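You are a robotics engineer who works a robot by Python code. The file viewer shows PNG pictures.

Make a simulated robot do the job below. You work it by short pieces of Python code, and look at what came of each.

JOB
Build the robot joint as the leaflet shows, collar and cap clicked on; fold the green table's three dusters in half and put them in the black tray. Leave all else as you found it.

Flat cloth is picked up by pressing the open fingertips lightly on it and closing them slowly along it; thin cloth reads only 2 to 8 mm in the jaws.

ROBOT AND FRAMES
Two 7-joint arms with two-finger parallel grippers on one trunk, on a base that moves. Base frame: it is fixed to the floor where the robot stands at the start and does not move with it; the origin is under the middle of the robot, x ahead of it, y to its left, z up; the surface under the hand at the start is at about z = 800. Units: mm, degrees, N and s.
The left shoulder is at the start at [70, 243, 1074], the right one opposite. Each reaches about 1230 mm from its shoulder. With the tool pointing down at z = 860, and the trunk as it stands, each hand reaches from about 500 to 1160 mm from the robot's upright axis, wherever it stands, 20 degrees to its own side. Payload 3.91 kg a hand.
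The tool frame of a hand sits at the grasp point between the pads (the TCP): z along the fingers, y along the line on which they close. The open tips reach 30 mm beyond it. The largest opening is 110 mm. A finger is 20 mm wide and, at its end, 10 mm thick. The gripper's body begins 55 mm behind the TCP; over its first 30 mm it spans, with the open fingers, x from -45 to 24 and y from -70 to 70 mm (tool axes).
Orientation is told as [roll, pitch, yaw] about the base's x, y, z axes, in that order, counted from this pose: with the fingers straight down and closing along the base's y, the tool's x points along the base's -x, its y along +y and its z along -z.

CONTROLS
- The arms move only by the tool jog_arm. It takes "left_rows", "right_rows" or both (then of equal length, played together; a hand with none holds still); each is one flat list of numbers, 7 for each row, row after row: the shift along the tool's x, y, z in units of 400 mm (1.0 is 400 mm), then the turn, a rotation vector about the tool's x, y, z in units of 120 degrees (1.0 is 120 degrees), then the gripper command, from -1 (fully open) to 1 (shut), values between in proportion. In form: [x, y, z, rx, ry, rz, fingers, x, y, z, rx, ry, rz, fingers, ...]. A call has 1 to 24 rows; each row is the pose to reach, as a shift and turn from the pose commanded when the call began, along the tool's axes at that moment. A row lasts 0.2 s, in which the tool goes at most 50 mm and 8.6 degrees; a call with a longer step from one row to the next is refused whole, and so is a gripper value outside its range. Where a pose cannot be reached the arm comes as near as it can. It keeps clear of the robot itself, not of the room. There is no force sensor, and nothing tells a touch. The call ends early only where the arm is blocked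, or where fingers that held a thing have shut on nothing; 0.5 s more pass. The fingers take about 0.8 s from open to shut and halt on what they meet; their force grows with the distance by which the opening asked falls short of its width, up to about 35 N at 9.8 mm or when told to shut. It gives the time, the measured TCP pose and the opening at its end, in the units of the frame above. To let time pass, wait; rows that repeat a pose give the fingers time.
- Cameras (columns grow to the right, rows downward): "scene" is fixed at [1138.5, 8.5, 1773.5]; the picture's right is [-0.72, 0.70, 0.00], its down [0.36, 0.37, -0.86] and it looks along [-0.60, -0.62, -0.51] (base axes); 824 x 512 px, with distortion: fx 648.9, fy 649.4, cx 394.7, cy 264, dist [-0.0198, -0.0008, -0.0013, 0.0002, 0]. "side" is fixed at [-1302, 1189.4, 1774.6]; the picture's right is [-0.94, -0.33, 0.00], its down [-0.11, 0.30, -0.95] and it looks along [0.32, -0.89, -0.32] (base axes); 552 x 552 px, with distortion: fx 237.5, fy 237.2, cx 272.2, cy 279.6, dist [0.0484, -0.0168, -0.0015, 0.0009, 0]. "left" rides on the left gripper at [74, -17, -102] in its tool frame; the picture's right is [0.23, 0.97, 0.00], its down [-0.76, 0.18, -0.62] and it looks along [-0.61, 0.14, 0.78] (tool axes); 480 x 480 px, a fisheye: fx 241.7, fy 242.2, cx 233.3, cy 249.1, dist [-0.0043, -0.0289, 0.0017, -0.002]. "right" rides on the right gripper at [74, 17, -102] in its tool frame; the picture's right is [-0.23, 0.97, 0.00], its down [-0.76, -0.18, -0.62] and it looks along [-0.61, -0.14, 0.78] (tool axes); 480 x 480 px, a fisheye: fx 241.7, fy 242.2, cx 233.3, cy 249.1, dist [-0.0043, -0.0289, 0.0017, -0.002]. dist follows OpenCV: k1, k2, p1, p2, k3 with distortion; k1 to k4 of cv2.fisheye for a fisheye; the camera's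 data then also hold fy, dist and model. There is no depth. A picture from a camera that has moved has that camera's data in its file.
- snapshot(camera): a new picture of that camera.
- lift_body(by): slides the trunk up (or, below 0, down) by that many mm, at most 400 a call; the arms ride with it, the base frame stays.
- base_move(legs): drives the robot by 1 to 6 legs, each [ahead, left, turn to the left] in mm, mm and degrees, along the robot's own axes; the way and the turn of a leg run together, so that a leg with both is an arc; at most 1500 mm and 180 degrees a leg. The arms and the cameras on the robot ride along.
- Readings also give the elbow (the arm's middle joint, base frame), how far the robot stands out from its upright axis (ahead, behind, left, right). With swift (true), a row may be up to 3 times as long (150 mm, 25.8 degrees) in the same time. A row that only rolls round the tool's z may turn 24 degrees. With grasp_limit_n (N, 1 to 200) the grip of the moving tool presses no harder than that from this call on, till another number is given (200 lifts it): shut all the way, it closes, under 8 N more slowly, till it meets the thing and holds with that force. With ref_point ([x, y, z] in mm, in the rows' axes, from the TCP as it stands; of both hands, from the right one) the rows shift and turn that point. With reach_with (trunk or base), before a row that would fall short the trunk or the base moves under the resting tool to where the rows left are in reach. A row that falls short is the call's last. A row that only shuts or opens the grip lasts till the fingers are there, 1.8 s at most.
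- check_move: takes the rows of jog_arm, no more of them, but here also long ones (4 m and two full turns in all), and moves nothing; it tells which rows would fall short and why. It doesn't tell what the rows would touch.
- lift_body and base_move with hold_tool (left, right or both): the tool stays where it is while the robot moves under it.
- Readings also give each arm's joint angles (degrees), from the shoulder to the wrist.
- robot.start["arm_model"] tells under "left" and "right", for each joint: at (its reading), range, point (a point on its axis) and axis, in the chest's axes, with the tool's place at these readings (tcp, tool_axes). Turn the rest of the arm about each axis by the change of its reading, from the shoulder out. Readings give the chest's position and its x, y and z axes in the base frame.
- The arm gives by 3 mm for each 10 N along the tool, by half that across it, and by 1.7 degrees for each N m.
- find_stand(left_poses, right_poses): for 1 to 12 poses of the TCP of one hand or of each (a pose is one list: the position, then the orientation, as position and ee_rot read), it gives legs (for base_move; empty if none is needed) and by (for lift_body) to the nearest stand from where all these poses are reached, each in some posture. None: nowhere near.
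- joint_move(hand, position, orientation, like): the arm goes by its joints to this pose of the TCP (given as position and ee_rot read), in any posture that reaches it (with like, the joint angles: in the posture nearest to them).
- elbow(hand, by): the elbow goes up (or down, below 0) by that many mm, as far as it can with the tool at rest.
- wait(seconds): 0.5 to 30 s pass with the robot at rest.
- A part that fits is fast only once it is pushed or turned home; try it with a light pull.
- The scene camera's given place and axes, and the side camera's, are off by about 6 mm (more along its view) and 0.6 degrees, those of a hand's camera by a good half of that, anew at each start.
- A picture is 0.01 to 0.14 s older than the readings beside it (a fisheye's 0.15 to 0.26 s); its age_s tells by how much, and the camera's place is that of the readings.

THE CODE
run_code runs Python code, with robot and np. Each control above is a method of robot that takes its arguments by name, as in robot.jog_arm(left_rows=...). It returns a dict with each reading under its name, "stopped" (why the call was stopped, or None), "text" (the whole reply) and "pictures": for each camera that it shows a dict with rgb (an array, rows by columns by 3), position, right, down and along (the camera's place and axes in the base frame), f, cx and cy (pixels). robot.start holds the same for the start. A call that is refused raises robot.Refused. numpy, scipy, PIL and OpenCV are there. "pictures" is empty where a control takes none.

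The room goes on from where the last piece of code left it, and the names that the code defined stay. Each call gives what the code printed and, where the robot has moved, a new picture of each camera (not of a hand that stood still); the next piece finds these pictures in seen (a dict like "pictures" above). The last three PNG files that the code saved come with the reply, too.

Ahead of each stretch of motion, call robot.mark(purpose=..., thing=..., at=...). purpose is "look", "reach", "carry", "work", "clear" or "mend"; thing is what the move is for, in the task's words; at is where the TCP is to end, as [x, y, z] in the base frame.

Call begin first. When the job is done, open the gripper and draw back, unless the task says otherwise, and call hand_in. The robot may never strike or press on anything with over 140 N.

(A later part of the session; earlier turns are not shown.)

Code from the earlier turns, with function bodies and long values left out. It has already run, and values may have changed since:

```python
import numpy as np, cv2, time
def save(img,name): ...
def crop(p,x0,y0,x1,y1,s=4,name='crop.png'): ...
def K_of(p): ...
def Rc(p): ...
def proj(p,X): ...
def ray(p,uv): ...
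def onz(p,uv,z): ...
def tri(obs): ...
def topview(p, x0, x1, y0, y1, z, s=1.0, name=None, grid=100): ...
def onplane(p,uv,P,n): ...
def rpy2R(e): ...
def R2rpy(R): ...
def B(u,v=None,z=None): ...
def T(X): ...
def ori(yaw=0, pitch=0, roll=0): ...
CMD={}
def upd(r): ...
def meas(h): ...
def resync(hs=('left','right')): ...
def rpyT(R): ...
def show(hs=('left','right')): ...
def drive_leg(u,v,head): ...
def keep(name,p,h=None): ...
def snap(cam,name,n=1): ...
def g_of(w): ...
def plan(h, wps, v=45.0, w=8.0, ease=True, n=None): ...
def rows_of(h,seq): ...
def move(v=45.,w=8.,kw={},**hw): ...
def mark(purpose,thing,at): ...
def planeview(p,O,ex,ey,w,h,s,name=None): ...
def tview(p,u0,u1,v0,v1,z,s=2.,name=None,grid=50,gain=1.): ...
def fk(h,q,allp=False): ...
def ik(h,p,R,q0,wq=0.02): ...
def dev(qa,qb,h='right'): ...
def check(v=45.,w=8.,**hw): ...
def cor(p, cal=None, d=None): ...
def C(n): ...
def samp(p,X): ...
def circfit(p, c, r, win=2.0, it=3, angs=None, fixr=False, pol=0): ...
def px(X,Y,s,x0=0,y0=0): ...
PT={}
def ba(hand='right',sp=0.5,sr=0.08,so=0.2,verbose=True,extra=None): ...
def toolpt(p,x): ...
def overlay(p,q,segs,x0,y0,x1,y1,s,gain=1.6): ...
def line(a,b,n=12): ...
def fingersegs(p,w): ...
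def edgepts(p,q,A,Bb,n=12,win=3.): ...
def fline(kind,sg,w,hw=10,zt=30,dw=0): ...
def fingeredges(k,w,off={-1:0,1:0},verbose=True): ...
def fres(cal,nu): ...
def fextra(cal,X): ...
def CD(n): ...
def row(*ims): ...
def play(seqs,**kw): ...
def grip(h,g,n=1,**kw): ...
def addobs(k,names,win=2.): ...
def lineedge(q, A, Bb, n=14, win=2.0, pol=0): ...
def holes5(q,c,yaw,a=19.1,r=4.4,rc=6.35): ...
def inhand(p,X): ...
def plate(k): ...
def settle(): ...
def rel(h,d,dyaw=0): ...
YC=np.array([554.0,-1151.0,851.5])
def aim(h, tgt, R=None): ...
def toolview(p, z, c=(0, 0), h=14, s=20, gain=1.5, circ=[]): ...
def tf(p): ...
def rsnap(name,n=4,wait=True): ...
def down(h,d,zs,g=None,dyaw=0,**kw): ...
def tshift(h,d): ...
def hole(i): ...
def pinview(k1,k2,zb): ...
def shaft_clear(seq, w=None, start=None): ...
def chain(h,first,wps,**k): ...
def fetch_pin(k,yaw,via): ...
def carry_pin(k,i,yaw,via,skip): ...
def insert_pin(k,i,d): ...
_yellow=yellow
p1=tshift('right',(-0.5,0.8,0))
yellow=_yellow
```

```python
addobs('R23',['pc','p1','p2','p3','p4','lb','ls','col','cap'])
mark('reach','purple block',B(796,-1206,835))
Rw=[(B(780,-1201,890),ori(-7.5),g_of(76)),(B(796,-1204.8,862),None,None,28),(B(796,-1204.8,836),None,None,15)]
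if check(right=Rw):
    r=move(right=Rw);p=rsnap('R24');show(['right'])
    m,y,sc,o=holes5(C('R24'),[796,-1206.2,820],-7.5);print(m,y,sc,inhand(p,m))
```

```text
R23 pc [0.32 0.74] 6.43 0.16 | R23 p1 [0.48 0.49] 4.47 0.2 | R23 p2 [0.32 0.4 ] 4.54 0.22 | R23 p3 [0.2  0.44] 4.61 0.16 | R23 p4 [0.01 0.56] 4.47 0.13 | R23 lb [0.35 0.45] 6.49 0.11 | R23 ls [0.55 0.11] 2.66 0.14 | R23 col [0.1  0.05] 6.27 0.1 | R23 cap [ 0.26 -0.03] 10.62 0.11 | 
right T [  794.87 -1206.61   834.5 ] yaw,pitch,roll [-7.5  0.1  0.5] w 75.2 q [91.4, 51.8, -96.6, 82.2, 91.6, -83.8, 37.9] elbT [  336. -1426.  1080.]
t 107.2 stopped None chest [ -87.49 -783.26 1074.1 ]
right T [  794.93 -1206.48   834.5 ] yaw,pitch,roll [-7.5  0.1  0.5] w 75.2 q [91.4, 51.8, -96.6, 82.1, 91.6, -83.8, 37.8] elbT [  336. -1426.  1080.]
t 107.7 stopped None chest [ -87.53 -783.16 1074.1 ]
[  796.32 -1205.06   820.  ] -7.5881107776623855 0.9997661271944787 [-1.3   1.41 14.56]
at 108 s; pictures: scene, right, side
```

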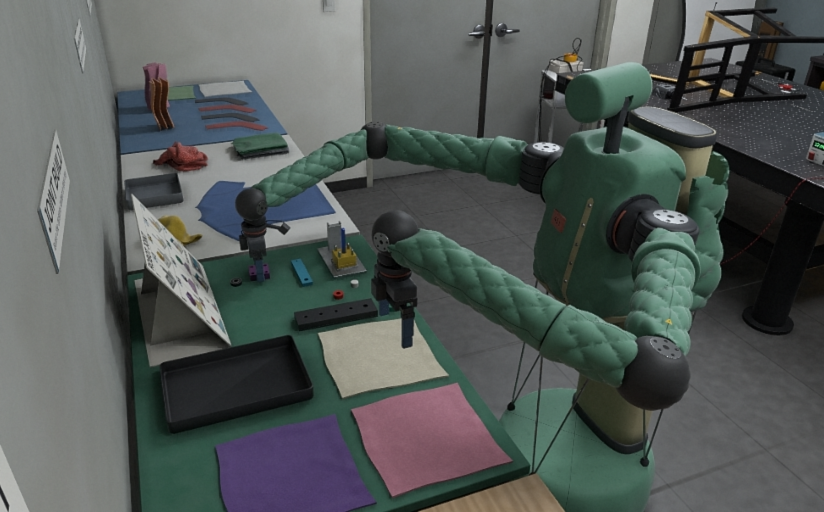

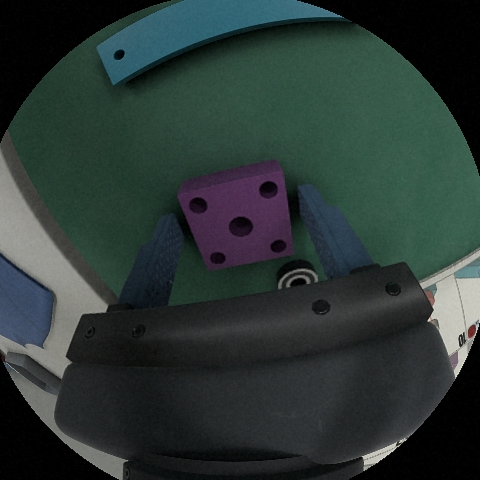

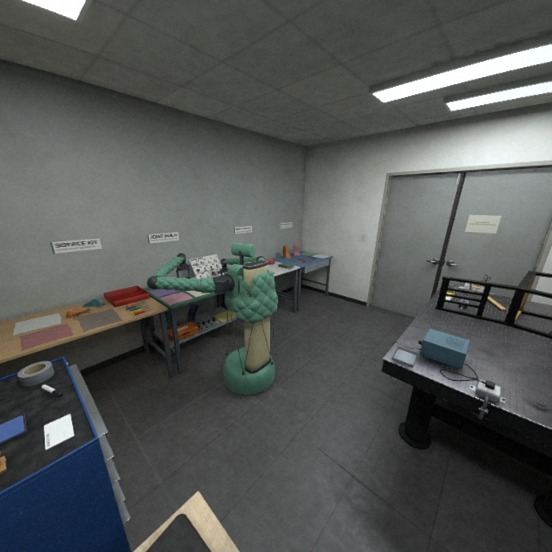

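```python
p1=tshift('right',(-0.8,1.2,0));R_=CMD['right'][1]
r=play({'right':[(p1,R_,g_of(66)),(p1,R_,1.)]});show(['right'])
p=rsnap('R25',wait=False);ZP=T(p['tp'])[2]-820
mark('carry','purple block',B(554.3,-1151,886))
p0=CMD['right'][0]
seq=chain('right',[(p0+[0,0,6],R_,1.),(p0+[0,0,22],R_,1.)],[(B(740,-1195,930),None,None),(B(640,-1168,978),ori(-1,0,-0.4),None),(B(575,-1153,978),None,None),(B(554.3,-1150,975),None,None,20),(B(554.3,-1150,968.5),None,None,8)],ease=False)
r=play({'right':seq});p=rsnap('R26');show(['right'])
q=C('R26');zt=T(p['tp'])[2]-ZP
m,y,sc,o=holes5(q,[554,-1151,zt],-1.3);print(ZP,m,y,sc,o,inhand(p,m));plate('R26')
crop(p,140,100,340,290,6,'a.png')
```

```text
right T [  796.43 -1205.13   835.5 ] yaw,pitch,roll [-7.6  0.   0.4] w 55.4 q [91.4, 51.5, -96.5, 81.9, 91.6, -84.1, 37.9] elbT [  338. -1425.  1080.]
t 108.8 stopped None chest [ -87.62 -783.2  1074.2 ]
right T [  553.67 -1151.7    967.2 ] yaw,pitch,roll [-1.3 -0.   0. ] w 55.4 q [102.3, 68.4, -93.9, 119.1, 97.2, -94.1, 52.3] elbT [  202. -1514.  1122.]
t 112.3 stopped None chest [ -89.   -783.53 1073.6 ]
15.562959186278817 [  554.42 -1151.83   951.54] -1.2822186677031764 0.9988307319282972 [[  554.47 -1151.82   951.54]
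 [  534.94 -1170.48   951.54]
 [  535.83 -1132.22   951.54]
 [  573.71 -1133.17   951.54]
 [  573.11 -1171.45   951.54]] [-0.79  0.01 15.56]
R26 (array([  503.83, -1184.98,   808.  ]), np.float64(-91.26443037527399), 0.06555777819169839) (array([  552.49, -1096.18,   808.  ]), np.float64(-1.3402124726545745), 0.10734292602072779)
at 112 s; pictures: scene, right, side, a.png
```

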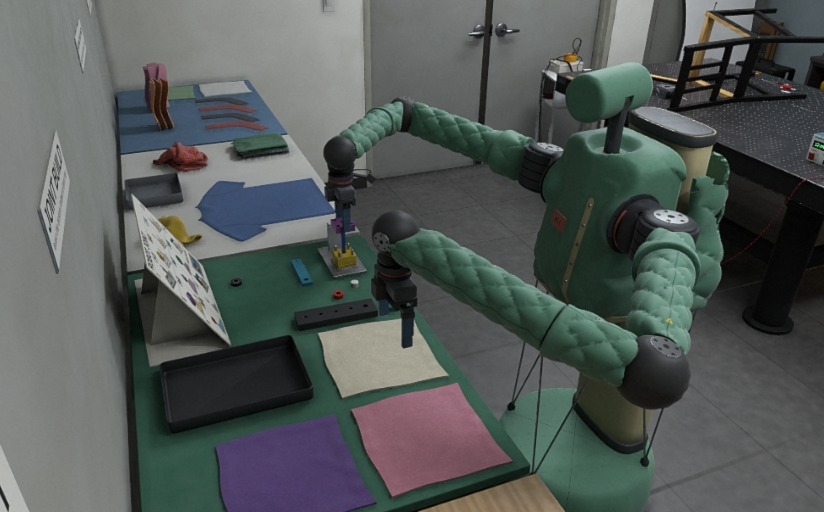

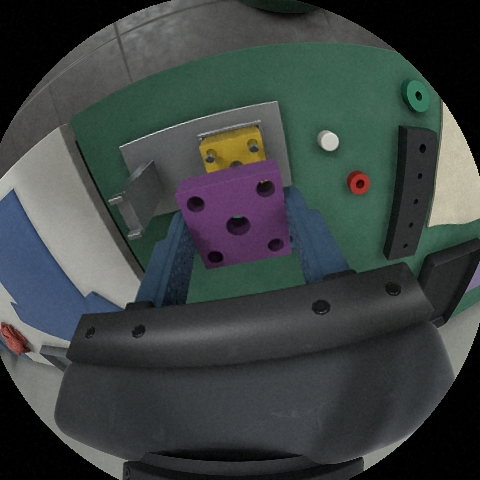

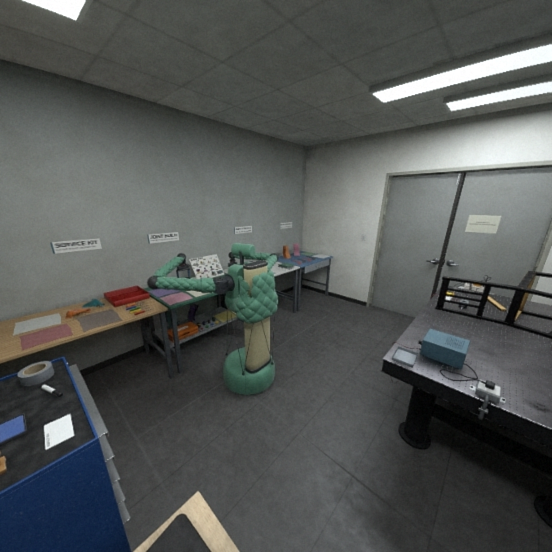

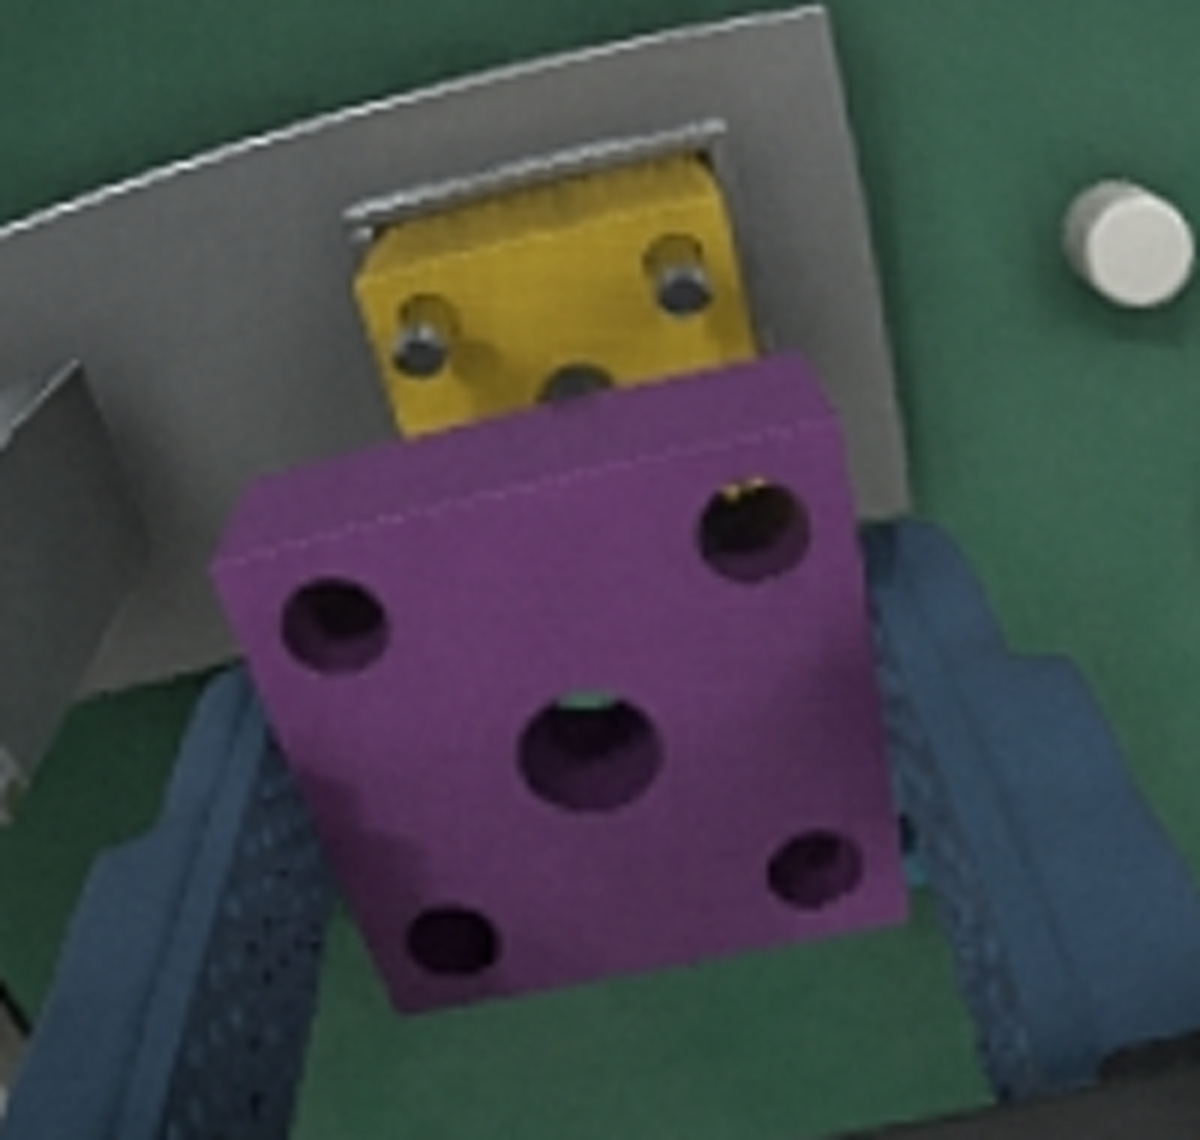

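```python
mark('work','purple block',B(553.6,-1151.2,887))
lag=down('right',(-0.1,0.5),(0,2,4,6,8,11))
if lag[2]<1.5:
    lag=down('right',(0,0),(6,15,25,35,44,50))
    p=rsnap('R27');q=C('R27');zt=T(p['tp'])[2]-ZP
    m,y,sc,o=holes5(q,[554,-1151,zt],-1.3);print(o);plate('R27')
    print(lineedge(q,(526.6,-1127,851.5),(525.5,-1175,851.5),win=1.5),lineedge(q,(526.6,-1127,zt),(525.5,-1175,zt),win=1.5))
    crop(p,140,100,340,290,6,'a.png')
```

```text
right T [  553.32 -1150.55   955.9 ] yaw,pitch,roll [-1.3 -0.   0. ] w 55.4 q [101.4, 68.4, -94.2, 119.4, 96.4, -93.3, 52.4] elbT [  202. -1514.  1118.]
t 113.9 stopped None chest [ -88.87 -783.59 1073.6 ]
  lag [-0.25  0.65 -0.3 ]
right T [  554.12 -1150.12   905.9 ] yaw,pitch,roll [-1.3 -0.   0. ] w 55.4 q [97.3, 68.6, -95.3, 119.8, 92.7, -89.8, 52.5] elbT [  202. -1515.  1101.]
t 115.4 stopped None chest [ -88.96 -783.63 1073.6 ]
  lag [0.8  0.43 0.  ]
[[  554.62 -1150.23   890.67]
 [  535.37 -1168.99   890.67]
 [  536.3  -1130.71   890.67]
 [  574.16 -1131.67   890.67]
 [  573.54 -1170.06   890.67]]
R27 (array([  504.2 , -1184.99,   808.  ]), np.float64(-91.29446751420404), 0.06599472220649599) (array([  552.5 , -1095.83,   808.  ]), np.float64(-1.3037366642904973), 0.09848332292070526)
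(array([  527.18, -1151.03,   851.5 ]), np.float64(-91.02130509079196), 0.03718324556423269) (array([  526.54, -1151.01,   890.67]), np.float64(-91.1634672577842), 0.0817659359216355)
at 116 s; pictures: scene, right, side, a.png
```

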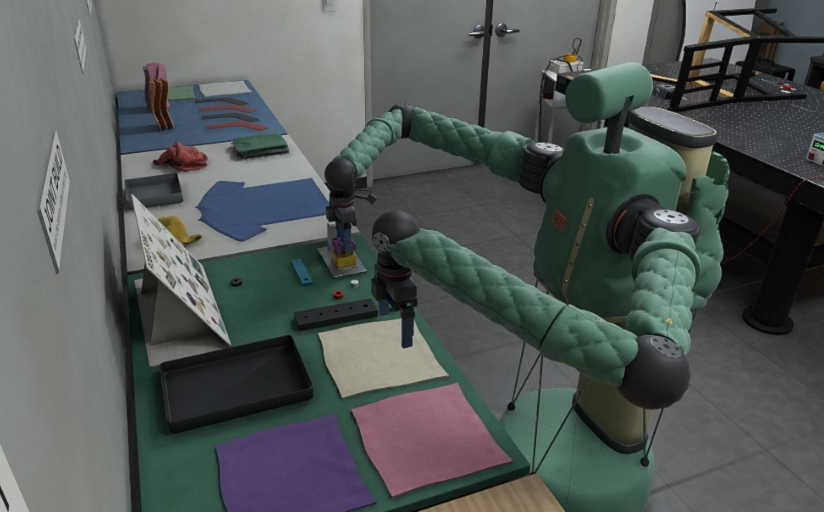

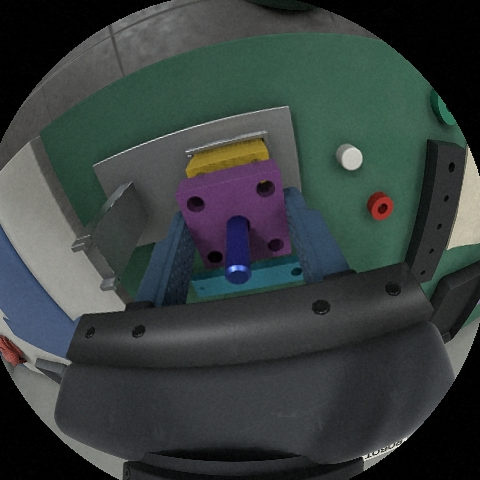

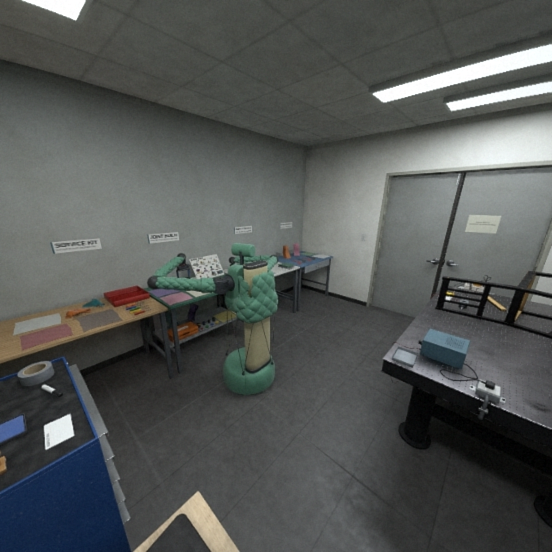

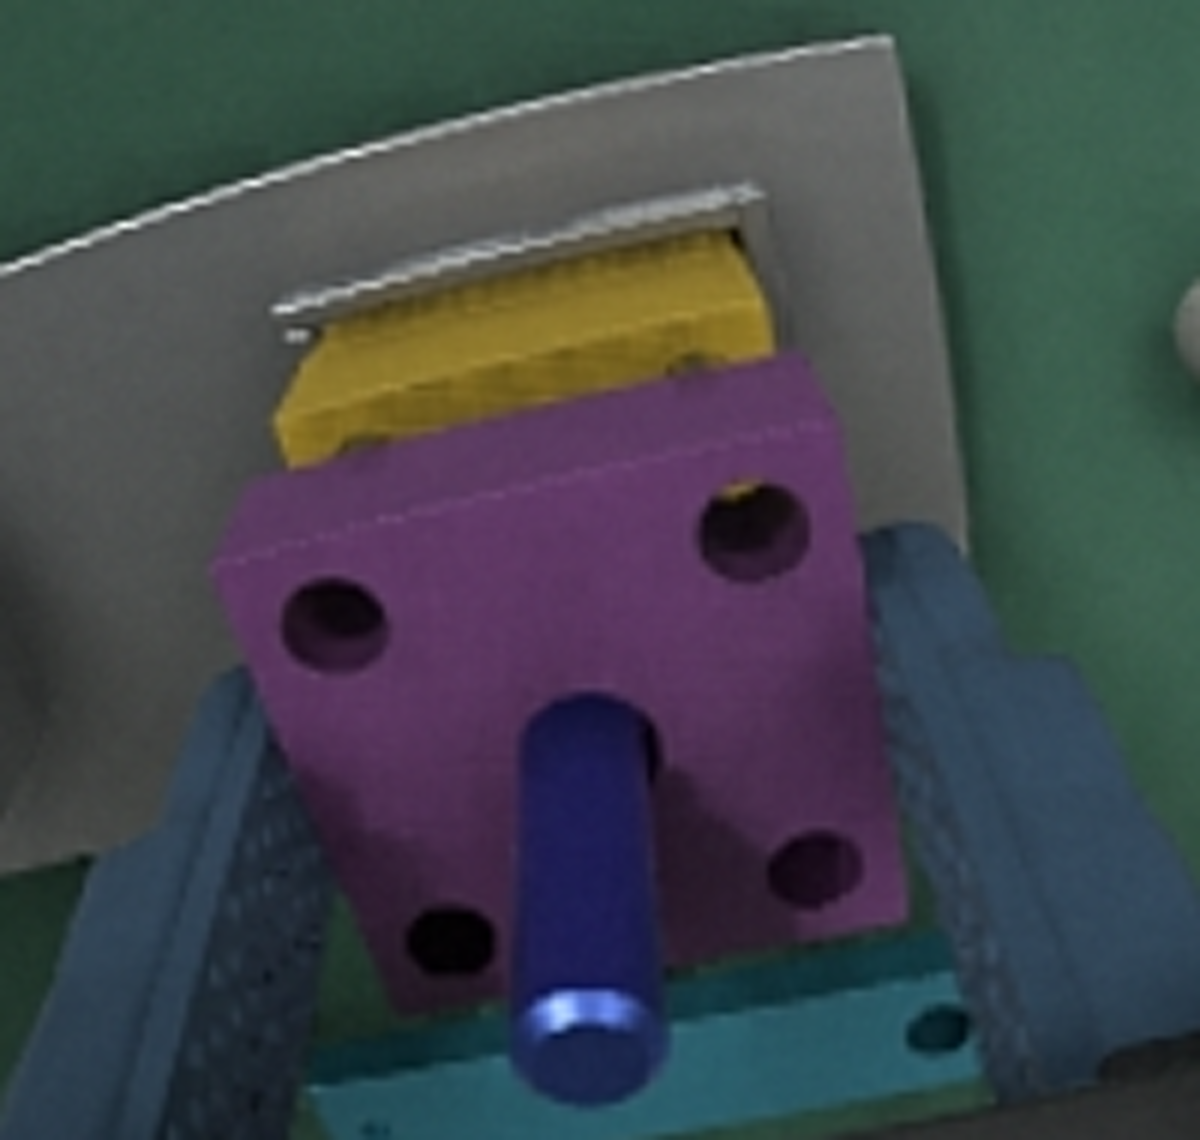

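```python
lag=down('right',(-0.1,-0.5),(1,3,5,7,9))
if lag[2]<1.5:
    lag=down('right',(0,0),(4,8,11,13))
p=rsnap('R28',wait=False);print('purple bottom',T(p['tp'])[2]-ZP-20);crop(p,140,100,340,290,6,'a.png')
```

```text
right T [  553.43 -1150.83   897.  ] yaw,pitch,roll [-1.3 -0.   0. ] w 55.4 q [96.6, 68.8, -95.4, 119.9, 92.0, -89.2, 52.5] elbT [  201. -1515.  1097.]
t 117.4 stopped None chest [ -89.   -783.53 1073.6 ]
  lag [-0.53 -0.07 -0.2 ]
right T [  553.66 -1150.31   887.4 ] yaw,pitch,roll [-1.3  0.1  0.3] w 55.4 q [97.6, 68.7, -97.6, 119.9, 91.9, -87.7, 52.3] elbT [  201. -1515.  1098.]
t 118.3 stopped None chest [ -89.65 -783.25 1071.5 ]
  lag [0.22 0.52 3.4 ]
purple bottom 851.8202683188041
at 118 s; pictures: scene, right, side, a.png
```

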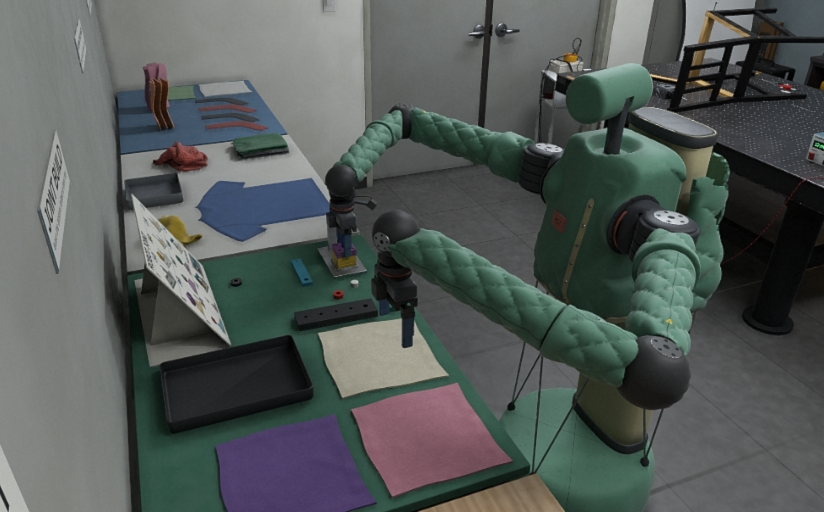

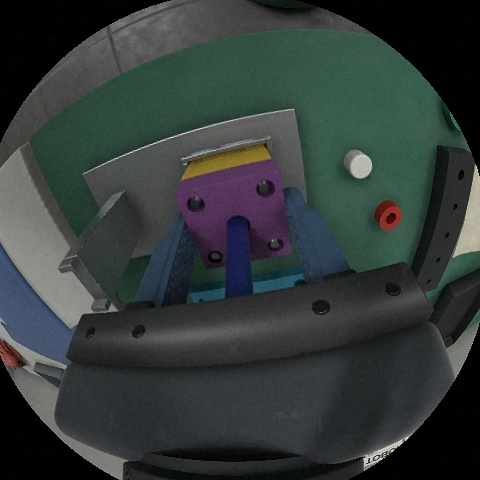

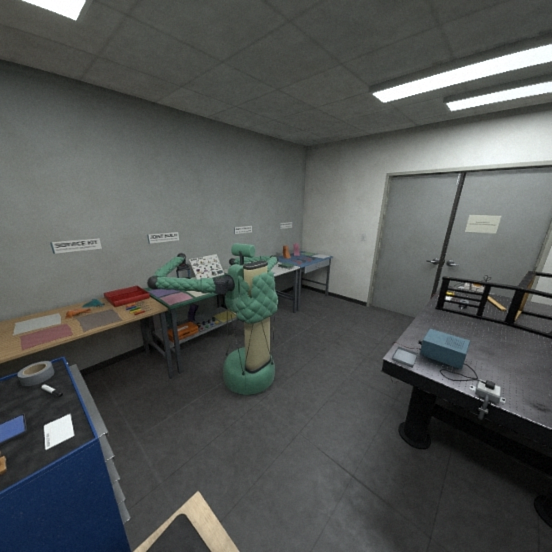

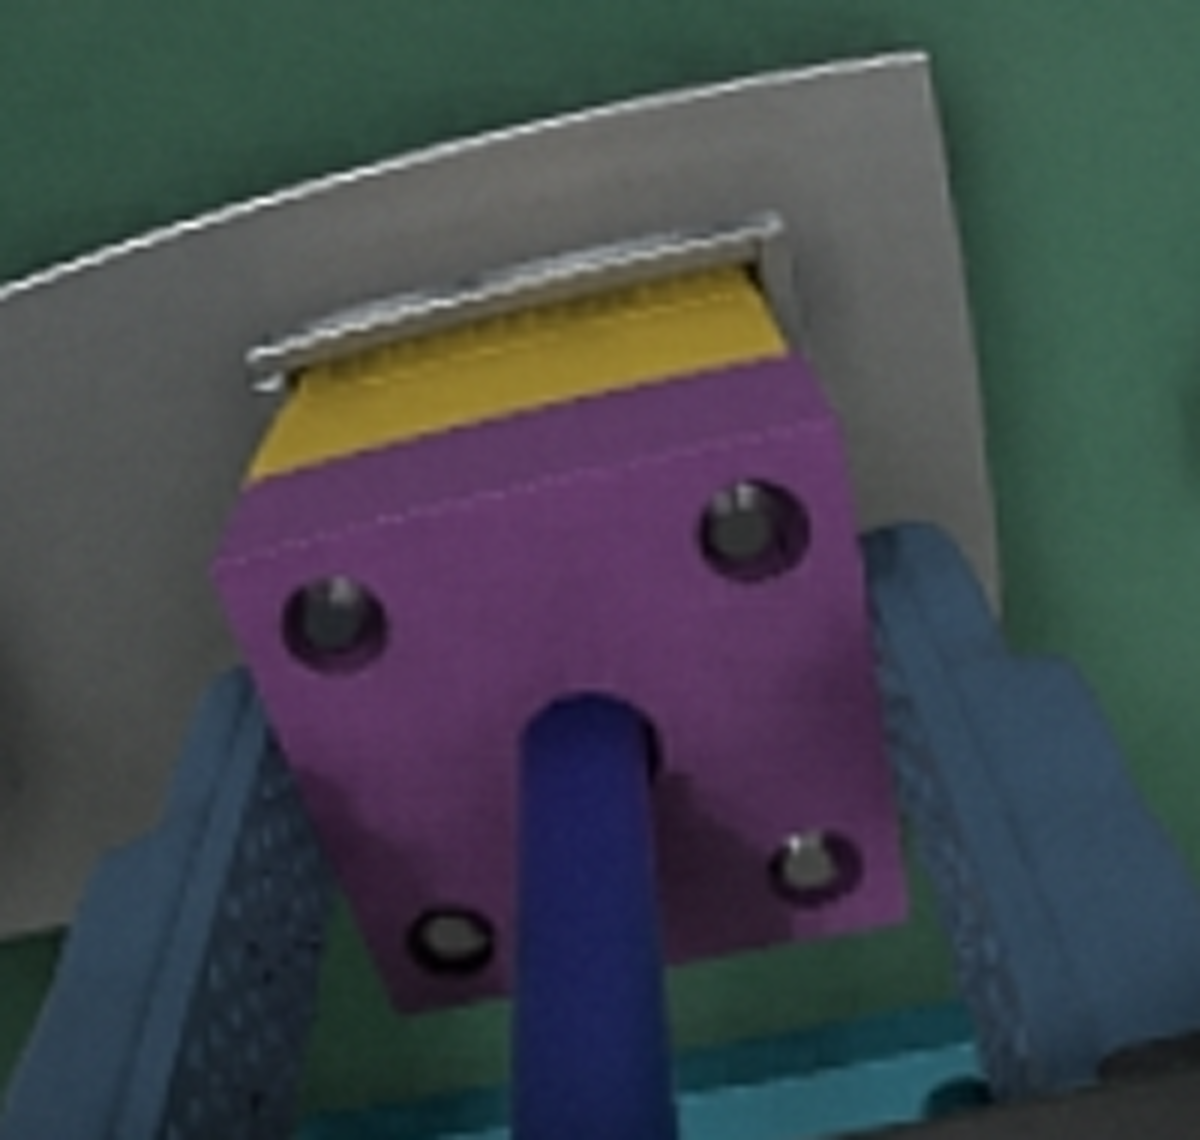

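```python
p0,R_=CMD['right'];g=g_of(68)
mark('clear','purple block',B(600,-1155,925))
seq=[(p0+[0,0,3],R_,g_of(62)),(p0+[0,0,4],R_,g),(p0+[0,0,14],R_,g),(p0+B(6,0,34),R_,g),(p0+B(40,-3,42),R_,g)]
r=play({'right':seq})
mark('reach','bearing',B(867,-1184,832))
Rw=[(B(845,-1180,885),ori(-1,0,-0.4),g_of(46)),(B(867.5,-1182.5,858),None,None,25),(B(867.5,-1182.5,834),None,None,14)]
if check(right=Rw):
    r=move(right=Rw);p=rsnap('R29');show(['right']);tp=T(p['tp'])
    save(row(overlay(p,None,[],180,160,300,280,6),toolview(p,tp[2]-810,h=20,s=18,circ=[(0,0,14),(0,0,6.3)])),'a.png')
```

```text
right T [  867.22 -1184.49   832.6 ] yaw,pitch,roll [-1.3 -0.  -0.2] w 47.2 q [90.4, 43.1, -95.9, 69.0, 91.8, -84.4, 27.2] elbT [  392. -1367.  1076.]
t 122.9 stopped None chest [ -86.92 -782.81 1076.3 ]
right T [  867.22 -1184.49   832.5 ] yaw,pitch,roll [-1.3 -0.  -0.1] w 47.2 q [90.4, 43.1, -95.9, 69.0, 91.8, -84.4, 27.2] elbT [  392. -1367.  1076.]
t 123.4 stopped None chest [ -86.92 -782.81 1076.3 ]
at 123 s; pictures: scene, right, side, a.png
```

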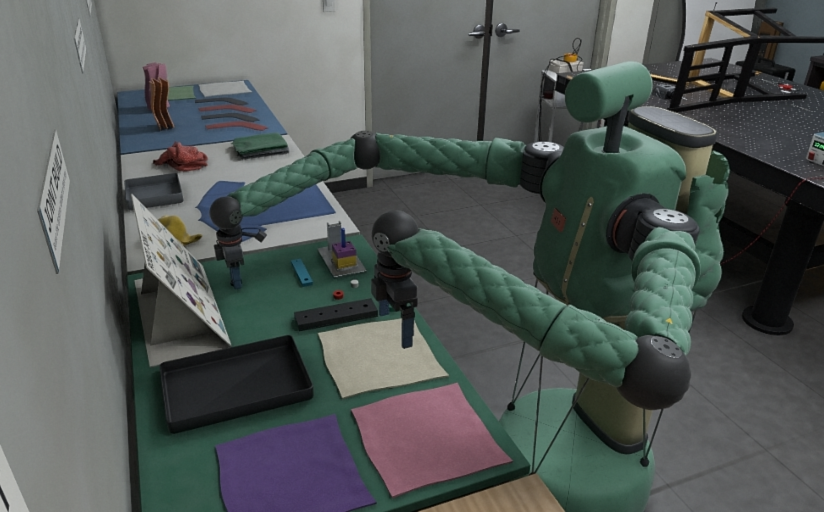

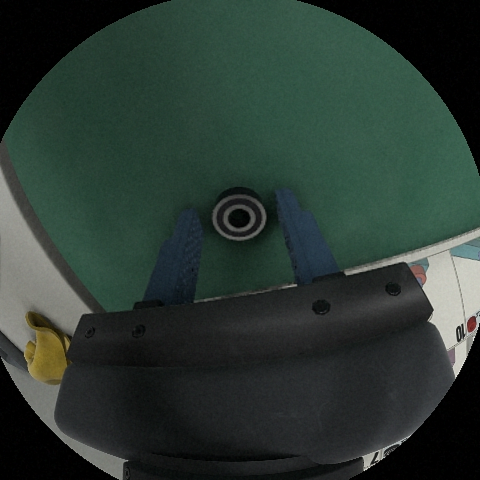

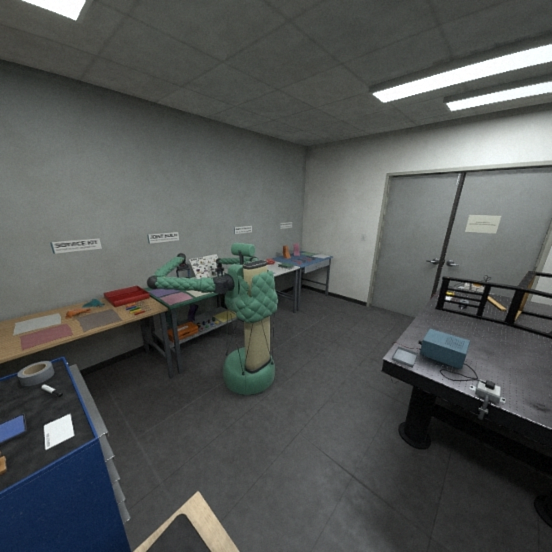

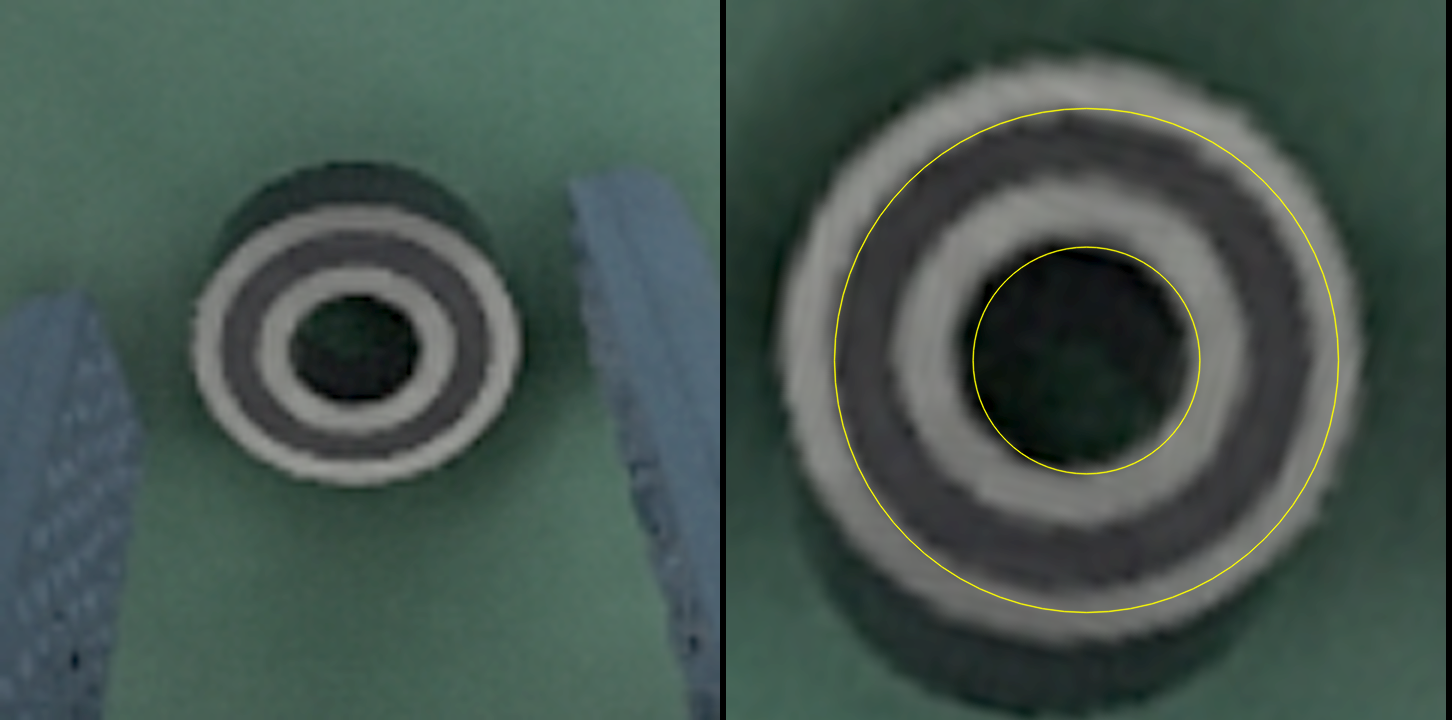

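```python
def purple(k,idx=(0,1)):
    q=C(k);o=[]
    for i in idx:
        c0=hole(i)+[0,0,20.2];c,rr,e=circfit(q,c0,4.4,pol=1,win=1.2);print(i,(c-c0)[:2],round(rr,2),round(e,2),end=' | ');o.append((c-c0)[:2])
    print();return YC[:2]+np.mean(o,0)
p1=tshift('right',(-0.3,0.7,0));R_=CMD['right'][1]
r=play({'right':[(p1,R_,g_of(40)),(p1,R_,1.)]});show(['right'])
p=rsnap('R30',wait=False);ZP=T(p['tp'])[2]-810.1
mark('carry','bearing',B(554.3,-1151,904))
p0=CMD['right'][0]
seq=chain('right',[(p0+[0,0,6],R_,1.),(p0+B(-3,0,22),R_,1.)],[(B(780,-1178,920),None,None),(B(640,-1162,975),None,None),(B(575,-1152,975),None,None),(B(554.3,-1149.6,972),None,None,20),(B(554.3,-1149.6,965.5),None,None,8)],ease=False)
r=play({'right':seq});p=rsnap('R31');show(['right'])
q=C('R31');zt=T(p['tp'])[2]-ZP
c,rr,e=circfit(q,[554,-1151,zt],6.3,pol=1);print(ZP,c,rr,e,inhand(p,c),circfit(q,c,16.1,pol=-1));plate('R31');print(purple('R31'))
crop(p,160,110,320,270,6,'a.png')
```

```text
right T [  867.   -1183.93   832.8 ] yaw,pitch,roll [-1.3 -0.1 -0.1] w 28.8 q [90.4, 43.1, -95.8, 69.0, 91.9, -84.5, 27.2] elbT [  392. -1367.  1076.]
t 124.4 stopped None chest [ -86.92 -782.81 1076.3 ]
right T [  554.03 -1150.7    963.8 ] yaw,pitch,roll [-1.3 -0.  -0.1] w 28.8 q [102.5, 68.2, -94.6, 119.1, 97.0, -93.8, 52.3] elbT [  203. -1513.  1122.]
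t 128.3 stopped None chest [ -89.13 -783.48 1072.8 ]
22.801320780532365 [  554.59 -1150.78   941.04] 6.611456099883424 0.06574372185499922 [-0.56 -0.05 22.8 ] (array([  554.44, -1150.84,   941.04]), np.float64(15.751823252720731), 0.2177243062779084)
R31 (array([  503.99, -1184.98,   808.  ]), np.float64(-91.26001396906503), 0.06662787964429479) (array([  552.5 , -1095.95,   808.  ]), np.float64(-1.1861682937543352), 0.0874259938526043)
0 [0.43 0.61] 4.76 0.15 | 1 [0.31 0.56] 4.99 0.13 | 
[  554.37 -1150.41]
at 128 s; pictures: scene, right, side, a.png
```

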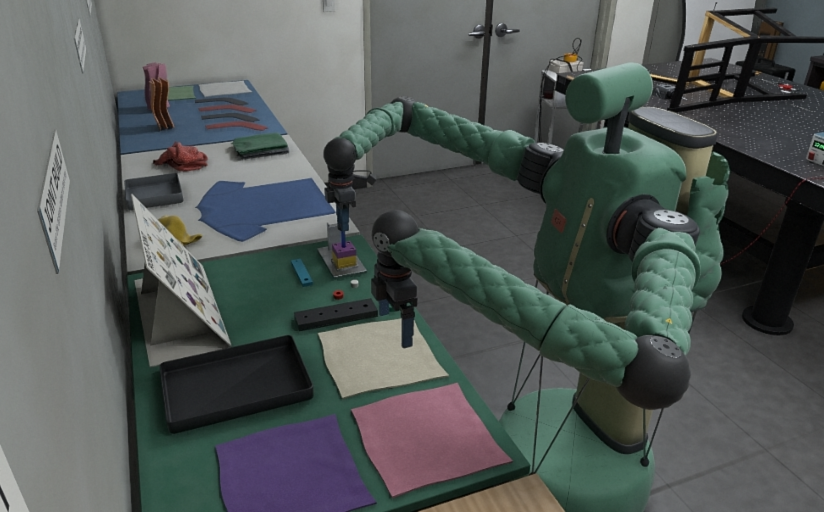

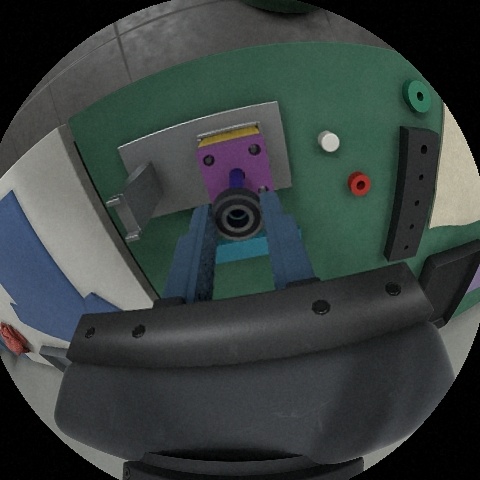

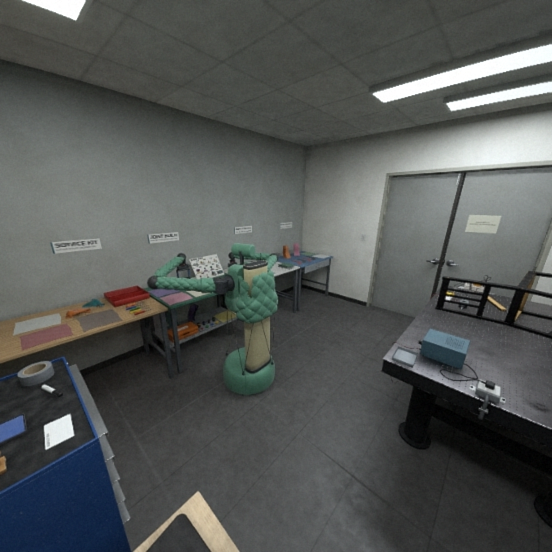

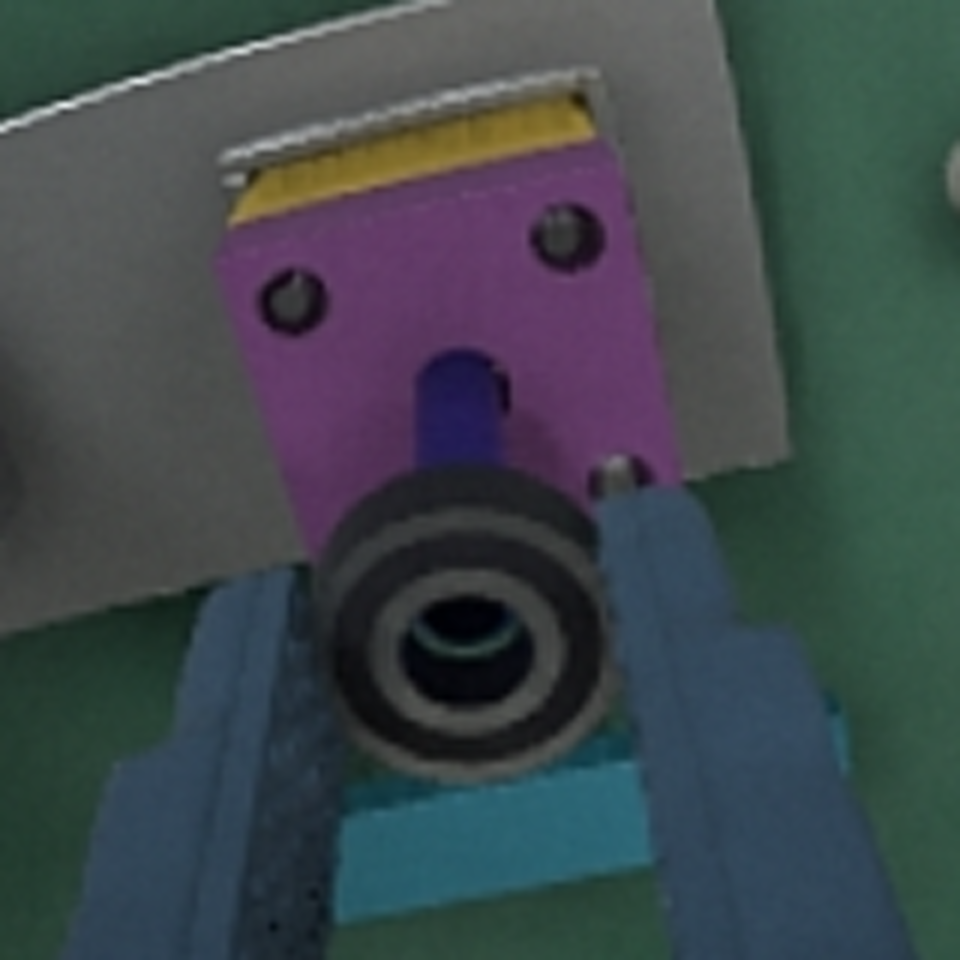

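```python
def thread(d,zend,first=(0,2,4,6,9),extra=2.):
    z0=T(meas('right')[0])[2]
    lag=down('right',d,first)
    if lag[2]>1.5: return False
    L=z0-first[-1]-zend+extra
    n=max(2,int(np.ceil((L-4)/10)));zs=list(np.linspace(0,L-4,n+1)[1:])+[L-1.5,L]
    lag=down('right',(0,0),zs);z=T(meas('right')[0])[2];print('z',z,'expected',zend)
    return abs(z-zend)<1.5
mark('work','bearing',B(554,-1151,904.6))
ok=thread((-0.1,-0.1),871.8+10+ZP)
p=rsnap('R32',wait=False);crop(p,160,110,320,290,5,'a.png')
```

```text
right T [  553.9  -1150.64   954.8 ] yaw,pitch,roll [-1.3 -0.1 -0.1] w 28.8 q [101.8, 68.3, -94.8, 119.3, 96.4, -93.1, 52.3] elbT [  202. -1514.  1118.]
t 129.7 stopped None chest [ -89.09 -783.57 1072.8 ]
  lag [-0.03  0.16  0.  ]
right T [  553.81 -1150.14   904.7 ] yaw,pitch,roll [-1.3 -0.  -0.1] w 28.8 q [97.7, 68.6, -95.8, 119.8, 92.7, -89.6, 52.5] elbT [  202. -1515.  1101.]
t 131.4 stopped None chest [ -89.46 -783.18 1072.9 ]
  lag [-0.09  0.5   2.1 ]
z 904.7 expected 904.6013207805323
at 131 s; pictures: scene, right, side, a.png
```

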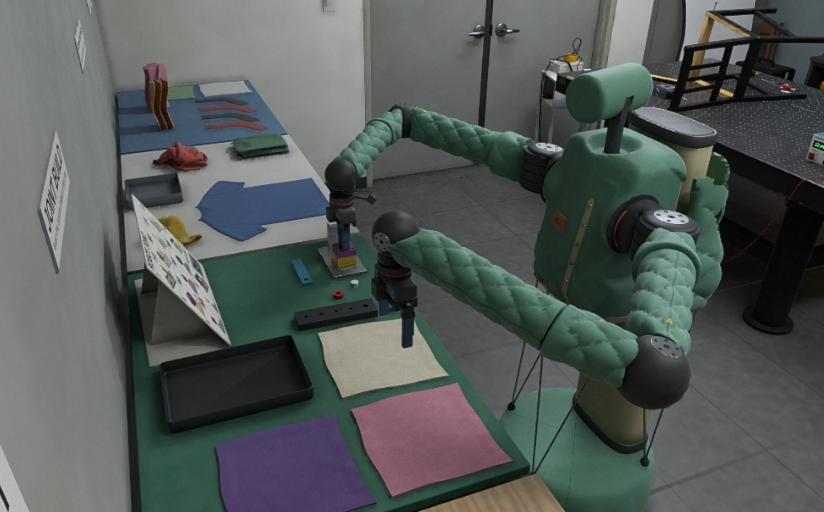

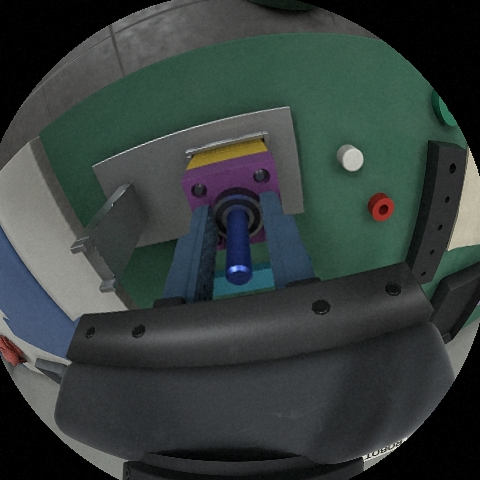

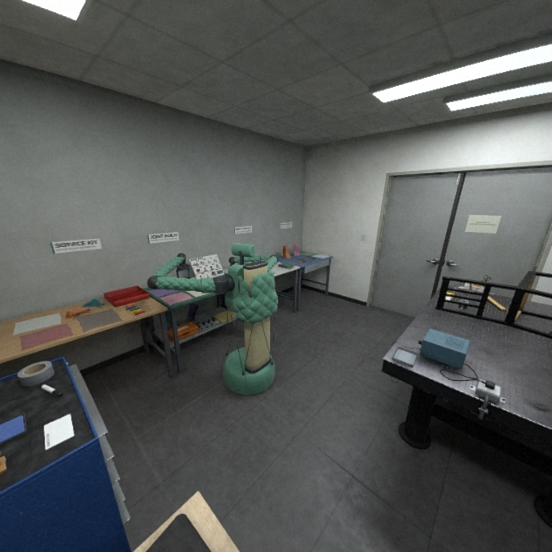

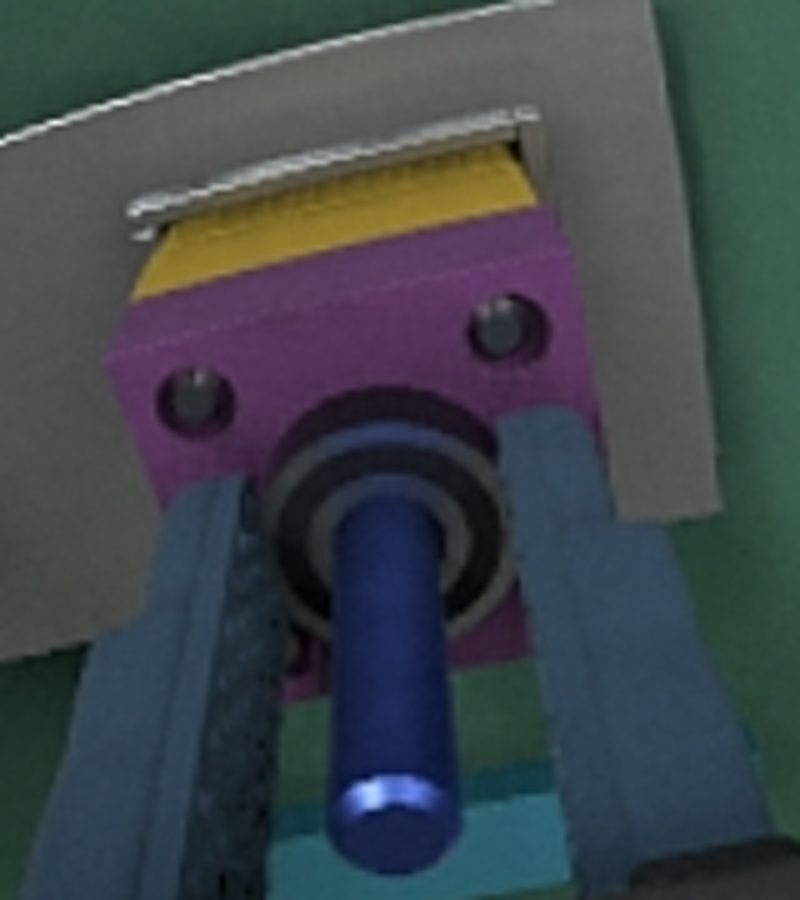

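```python
print(circfit(C('R14'),PT['wh'],22,pol=-1))
p0,R_=CMD['right'];g=g_of(46)
mark('clear','bearing',B(520,-1148,922))
seq=[(p0+[0,0,2],R_,g_of(40)),(p0+[0,0,3],R_,g),(p0+[0,0,12],R_,g),(p0+B(-10,0,22),R_,g),(p0+B(-34,2,24),R_,g)]
print(shaft_clear(seq,46));r=play({'right':seq})
mark('reach','green ring',B(505.8,-907.8,834))
Rw=[(B(510,-1100,922),None,None),(B(505,-925,880),ori(-1,0,-0.3),g_of(60)),(B(505,-906.4,858),None,None,25),(B(505,-906.4,835),None,None,14)]
if check(right=Rw):
    r=move(right=Rw);p=rsnap('R33');show(['right']);tp=T(p['tp'])
    c,rr,e=circfit(C('R33'),[505.8,-907.8,814.2],6.35,pol=1);print(c,rr,e,inhand(p,c),circfit(C('R33'),c,22,pol=-1))
```

```text
(array([ 505.92, -907.88,  814.65]), np.float64(21.901972469397037), 0.10414468604014893)
15.5
right T [ 505.71 -907.31  834.8 ] yaw,pitch,roll [-1.4 -0.2 -0.1] w 60.8 q [93.5, 46.2, -98.8, 126.1, 87.9, -83.5, 81.3] elbT [  373. -1389.  1089.]
t 135.8 stopped None chest [ -88.33 -781.98 1069.1 ]
right T [ 505.68 -907.22  834.8 ] yaw,pitch,roll [-1.4 -0.2 -0.1] w 60.8 q [93.5, 46.2, -98.8, 126.1, 87.9, -83.5, 81.3] elbT [  373. -1389.  1089.]
t 136.3 stopped None chest [ -88.33 -781.98 1069.1 ]
[ 505.88 -907.77  814.2 ] 6.450625302186921 0.07140418648651181 [-0.32 -0.39 20.56] (array([ 505.77, -907.72,  814.2 ]), np.float64(22.02127225443153), 0.08798913526352692)
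at 136 s; pictures: scene, right, side
```

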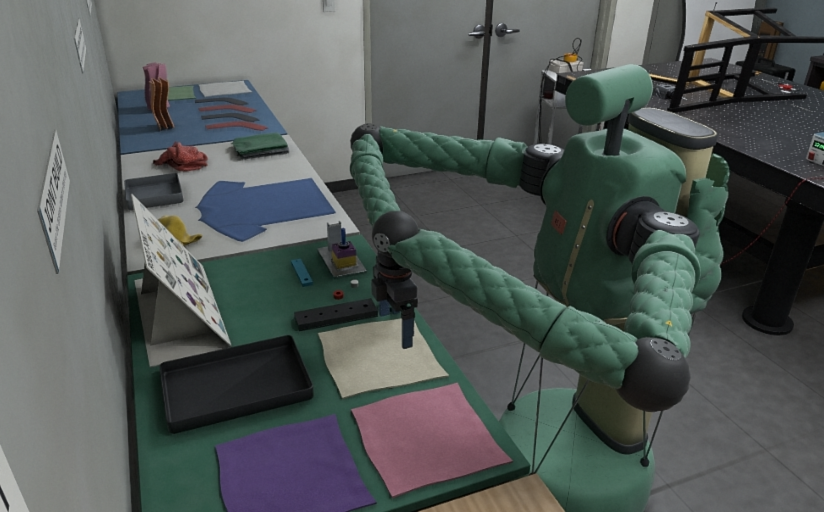

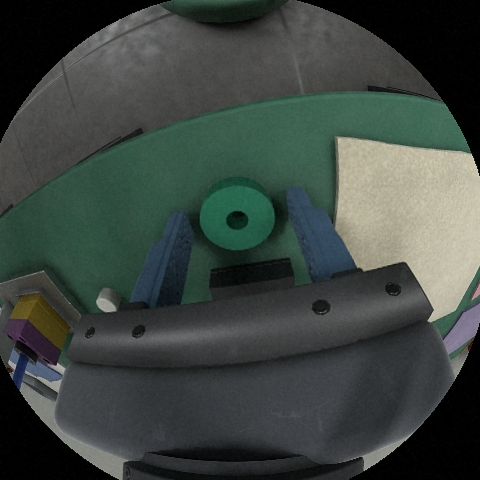

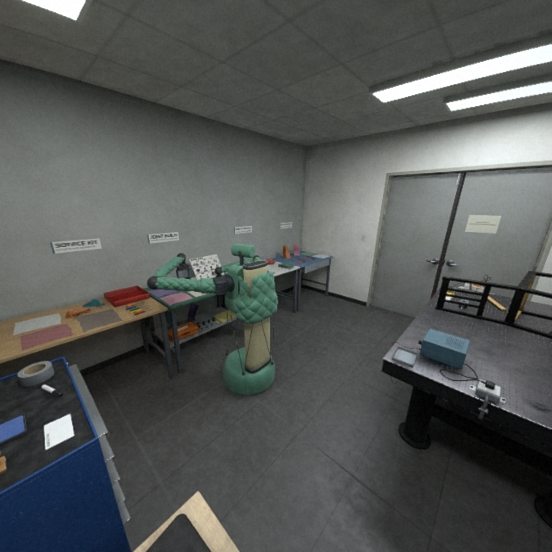

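```python
r=grip('right',1.)
p=rsnap('R34',wait=False);ZP=T(p['tp'])[2]-814.2
mark('carry','green ring',B(554.3,-1151,916))
p0=CMD['right'][0]
seq=chain('right',[(p0+[0,0,6],R_,1.),(p0+B(0,-3,22),R_,1.)],[(B(520,-990,930),None,None),(B(545,-1085,977),None,None),(B(553,-1132,977),None,None),(B(554.3,-1149.8,974),None,None,20),(B(554.3,-1149.8,967.5),None,None,8)],ease=False)
r=play({'right':seq});p=rsnap('R35');show(['right'])
q=C('R35');zt=T(p['tp'])[2]-ZP
c,rr,e=circfit(q,[554,-1151,zt],6.3,pol=1);print(ZP,c,rr,e,inhand(p,c),circfit(q,c,22,pol=-1));plate('R35');print(purple('R35'))
crop(p,160,110,320,270,6,'a.png')
```

```text
right T [ 504.94 -906.98  834.6 ] yaw,pitch,roll [-1.4  0.1 -0.3] w 41.0 q [93.5, 46.1, -98.9, 126.3, 87.5, -83.6, 81.6] elbT [  373. -1389.  1089.]
t 137.4 stopped None chest [ -88.36 -781.88 1069.1 ]
right T [  553.62 -1151.29   965.7 ] yaw,pitch,roll [-1.4  0.1 -0.3] w 41.0 q [102.1, 68.3, -93.4, 119.1, 97.1, -94.5, 52.4] elbT [  203. -1513.  1117.]
t 140.9 stopped None chest [ -89.09 -783.57 1069.3 ]
20.427438584966353 [  554.43 -1151.36   945.22] 6.46908443686947 0.07434013156799679 [-0.74  0.05 20.43] (array([  552.88, -1151.82,   945.22]), np.float64(20.945825580834434), 0.5656863910714982)
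R35 (array([  503.96, -1184.98,   808.  ]), np.float64(-91.27982345136991), 0.07266620592522738) (array([  552.49, -1096.06,   808.  ]), np.float64(-1.3957767405465498), 0.05634098242168206)
0 [0.23 0.48] 4.75 0.11 | 1 [0.29 0.5 ] 4.85 0.08 | 
[  554.26 -1150.51]
at 141 s; pictures: scene, right, side, a.png
```

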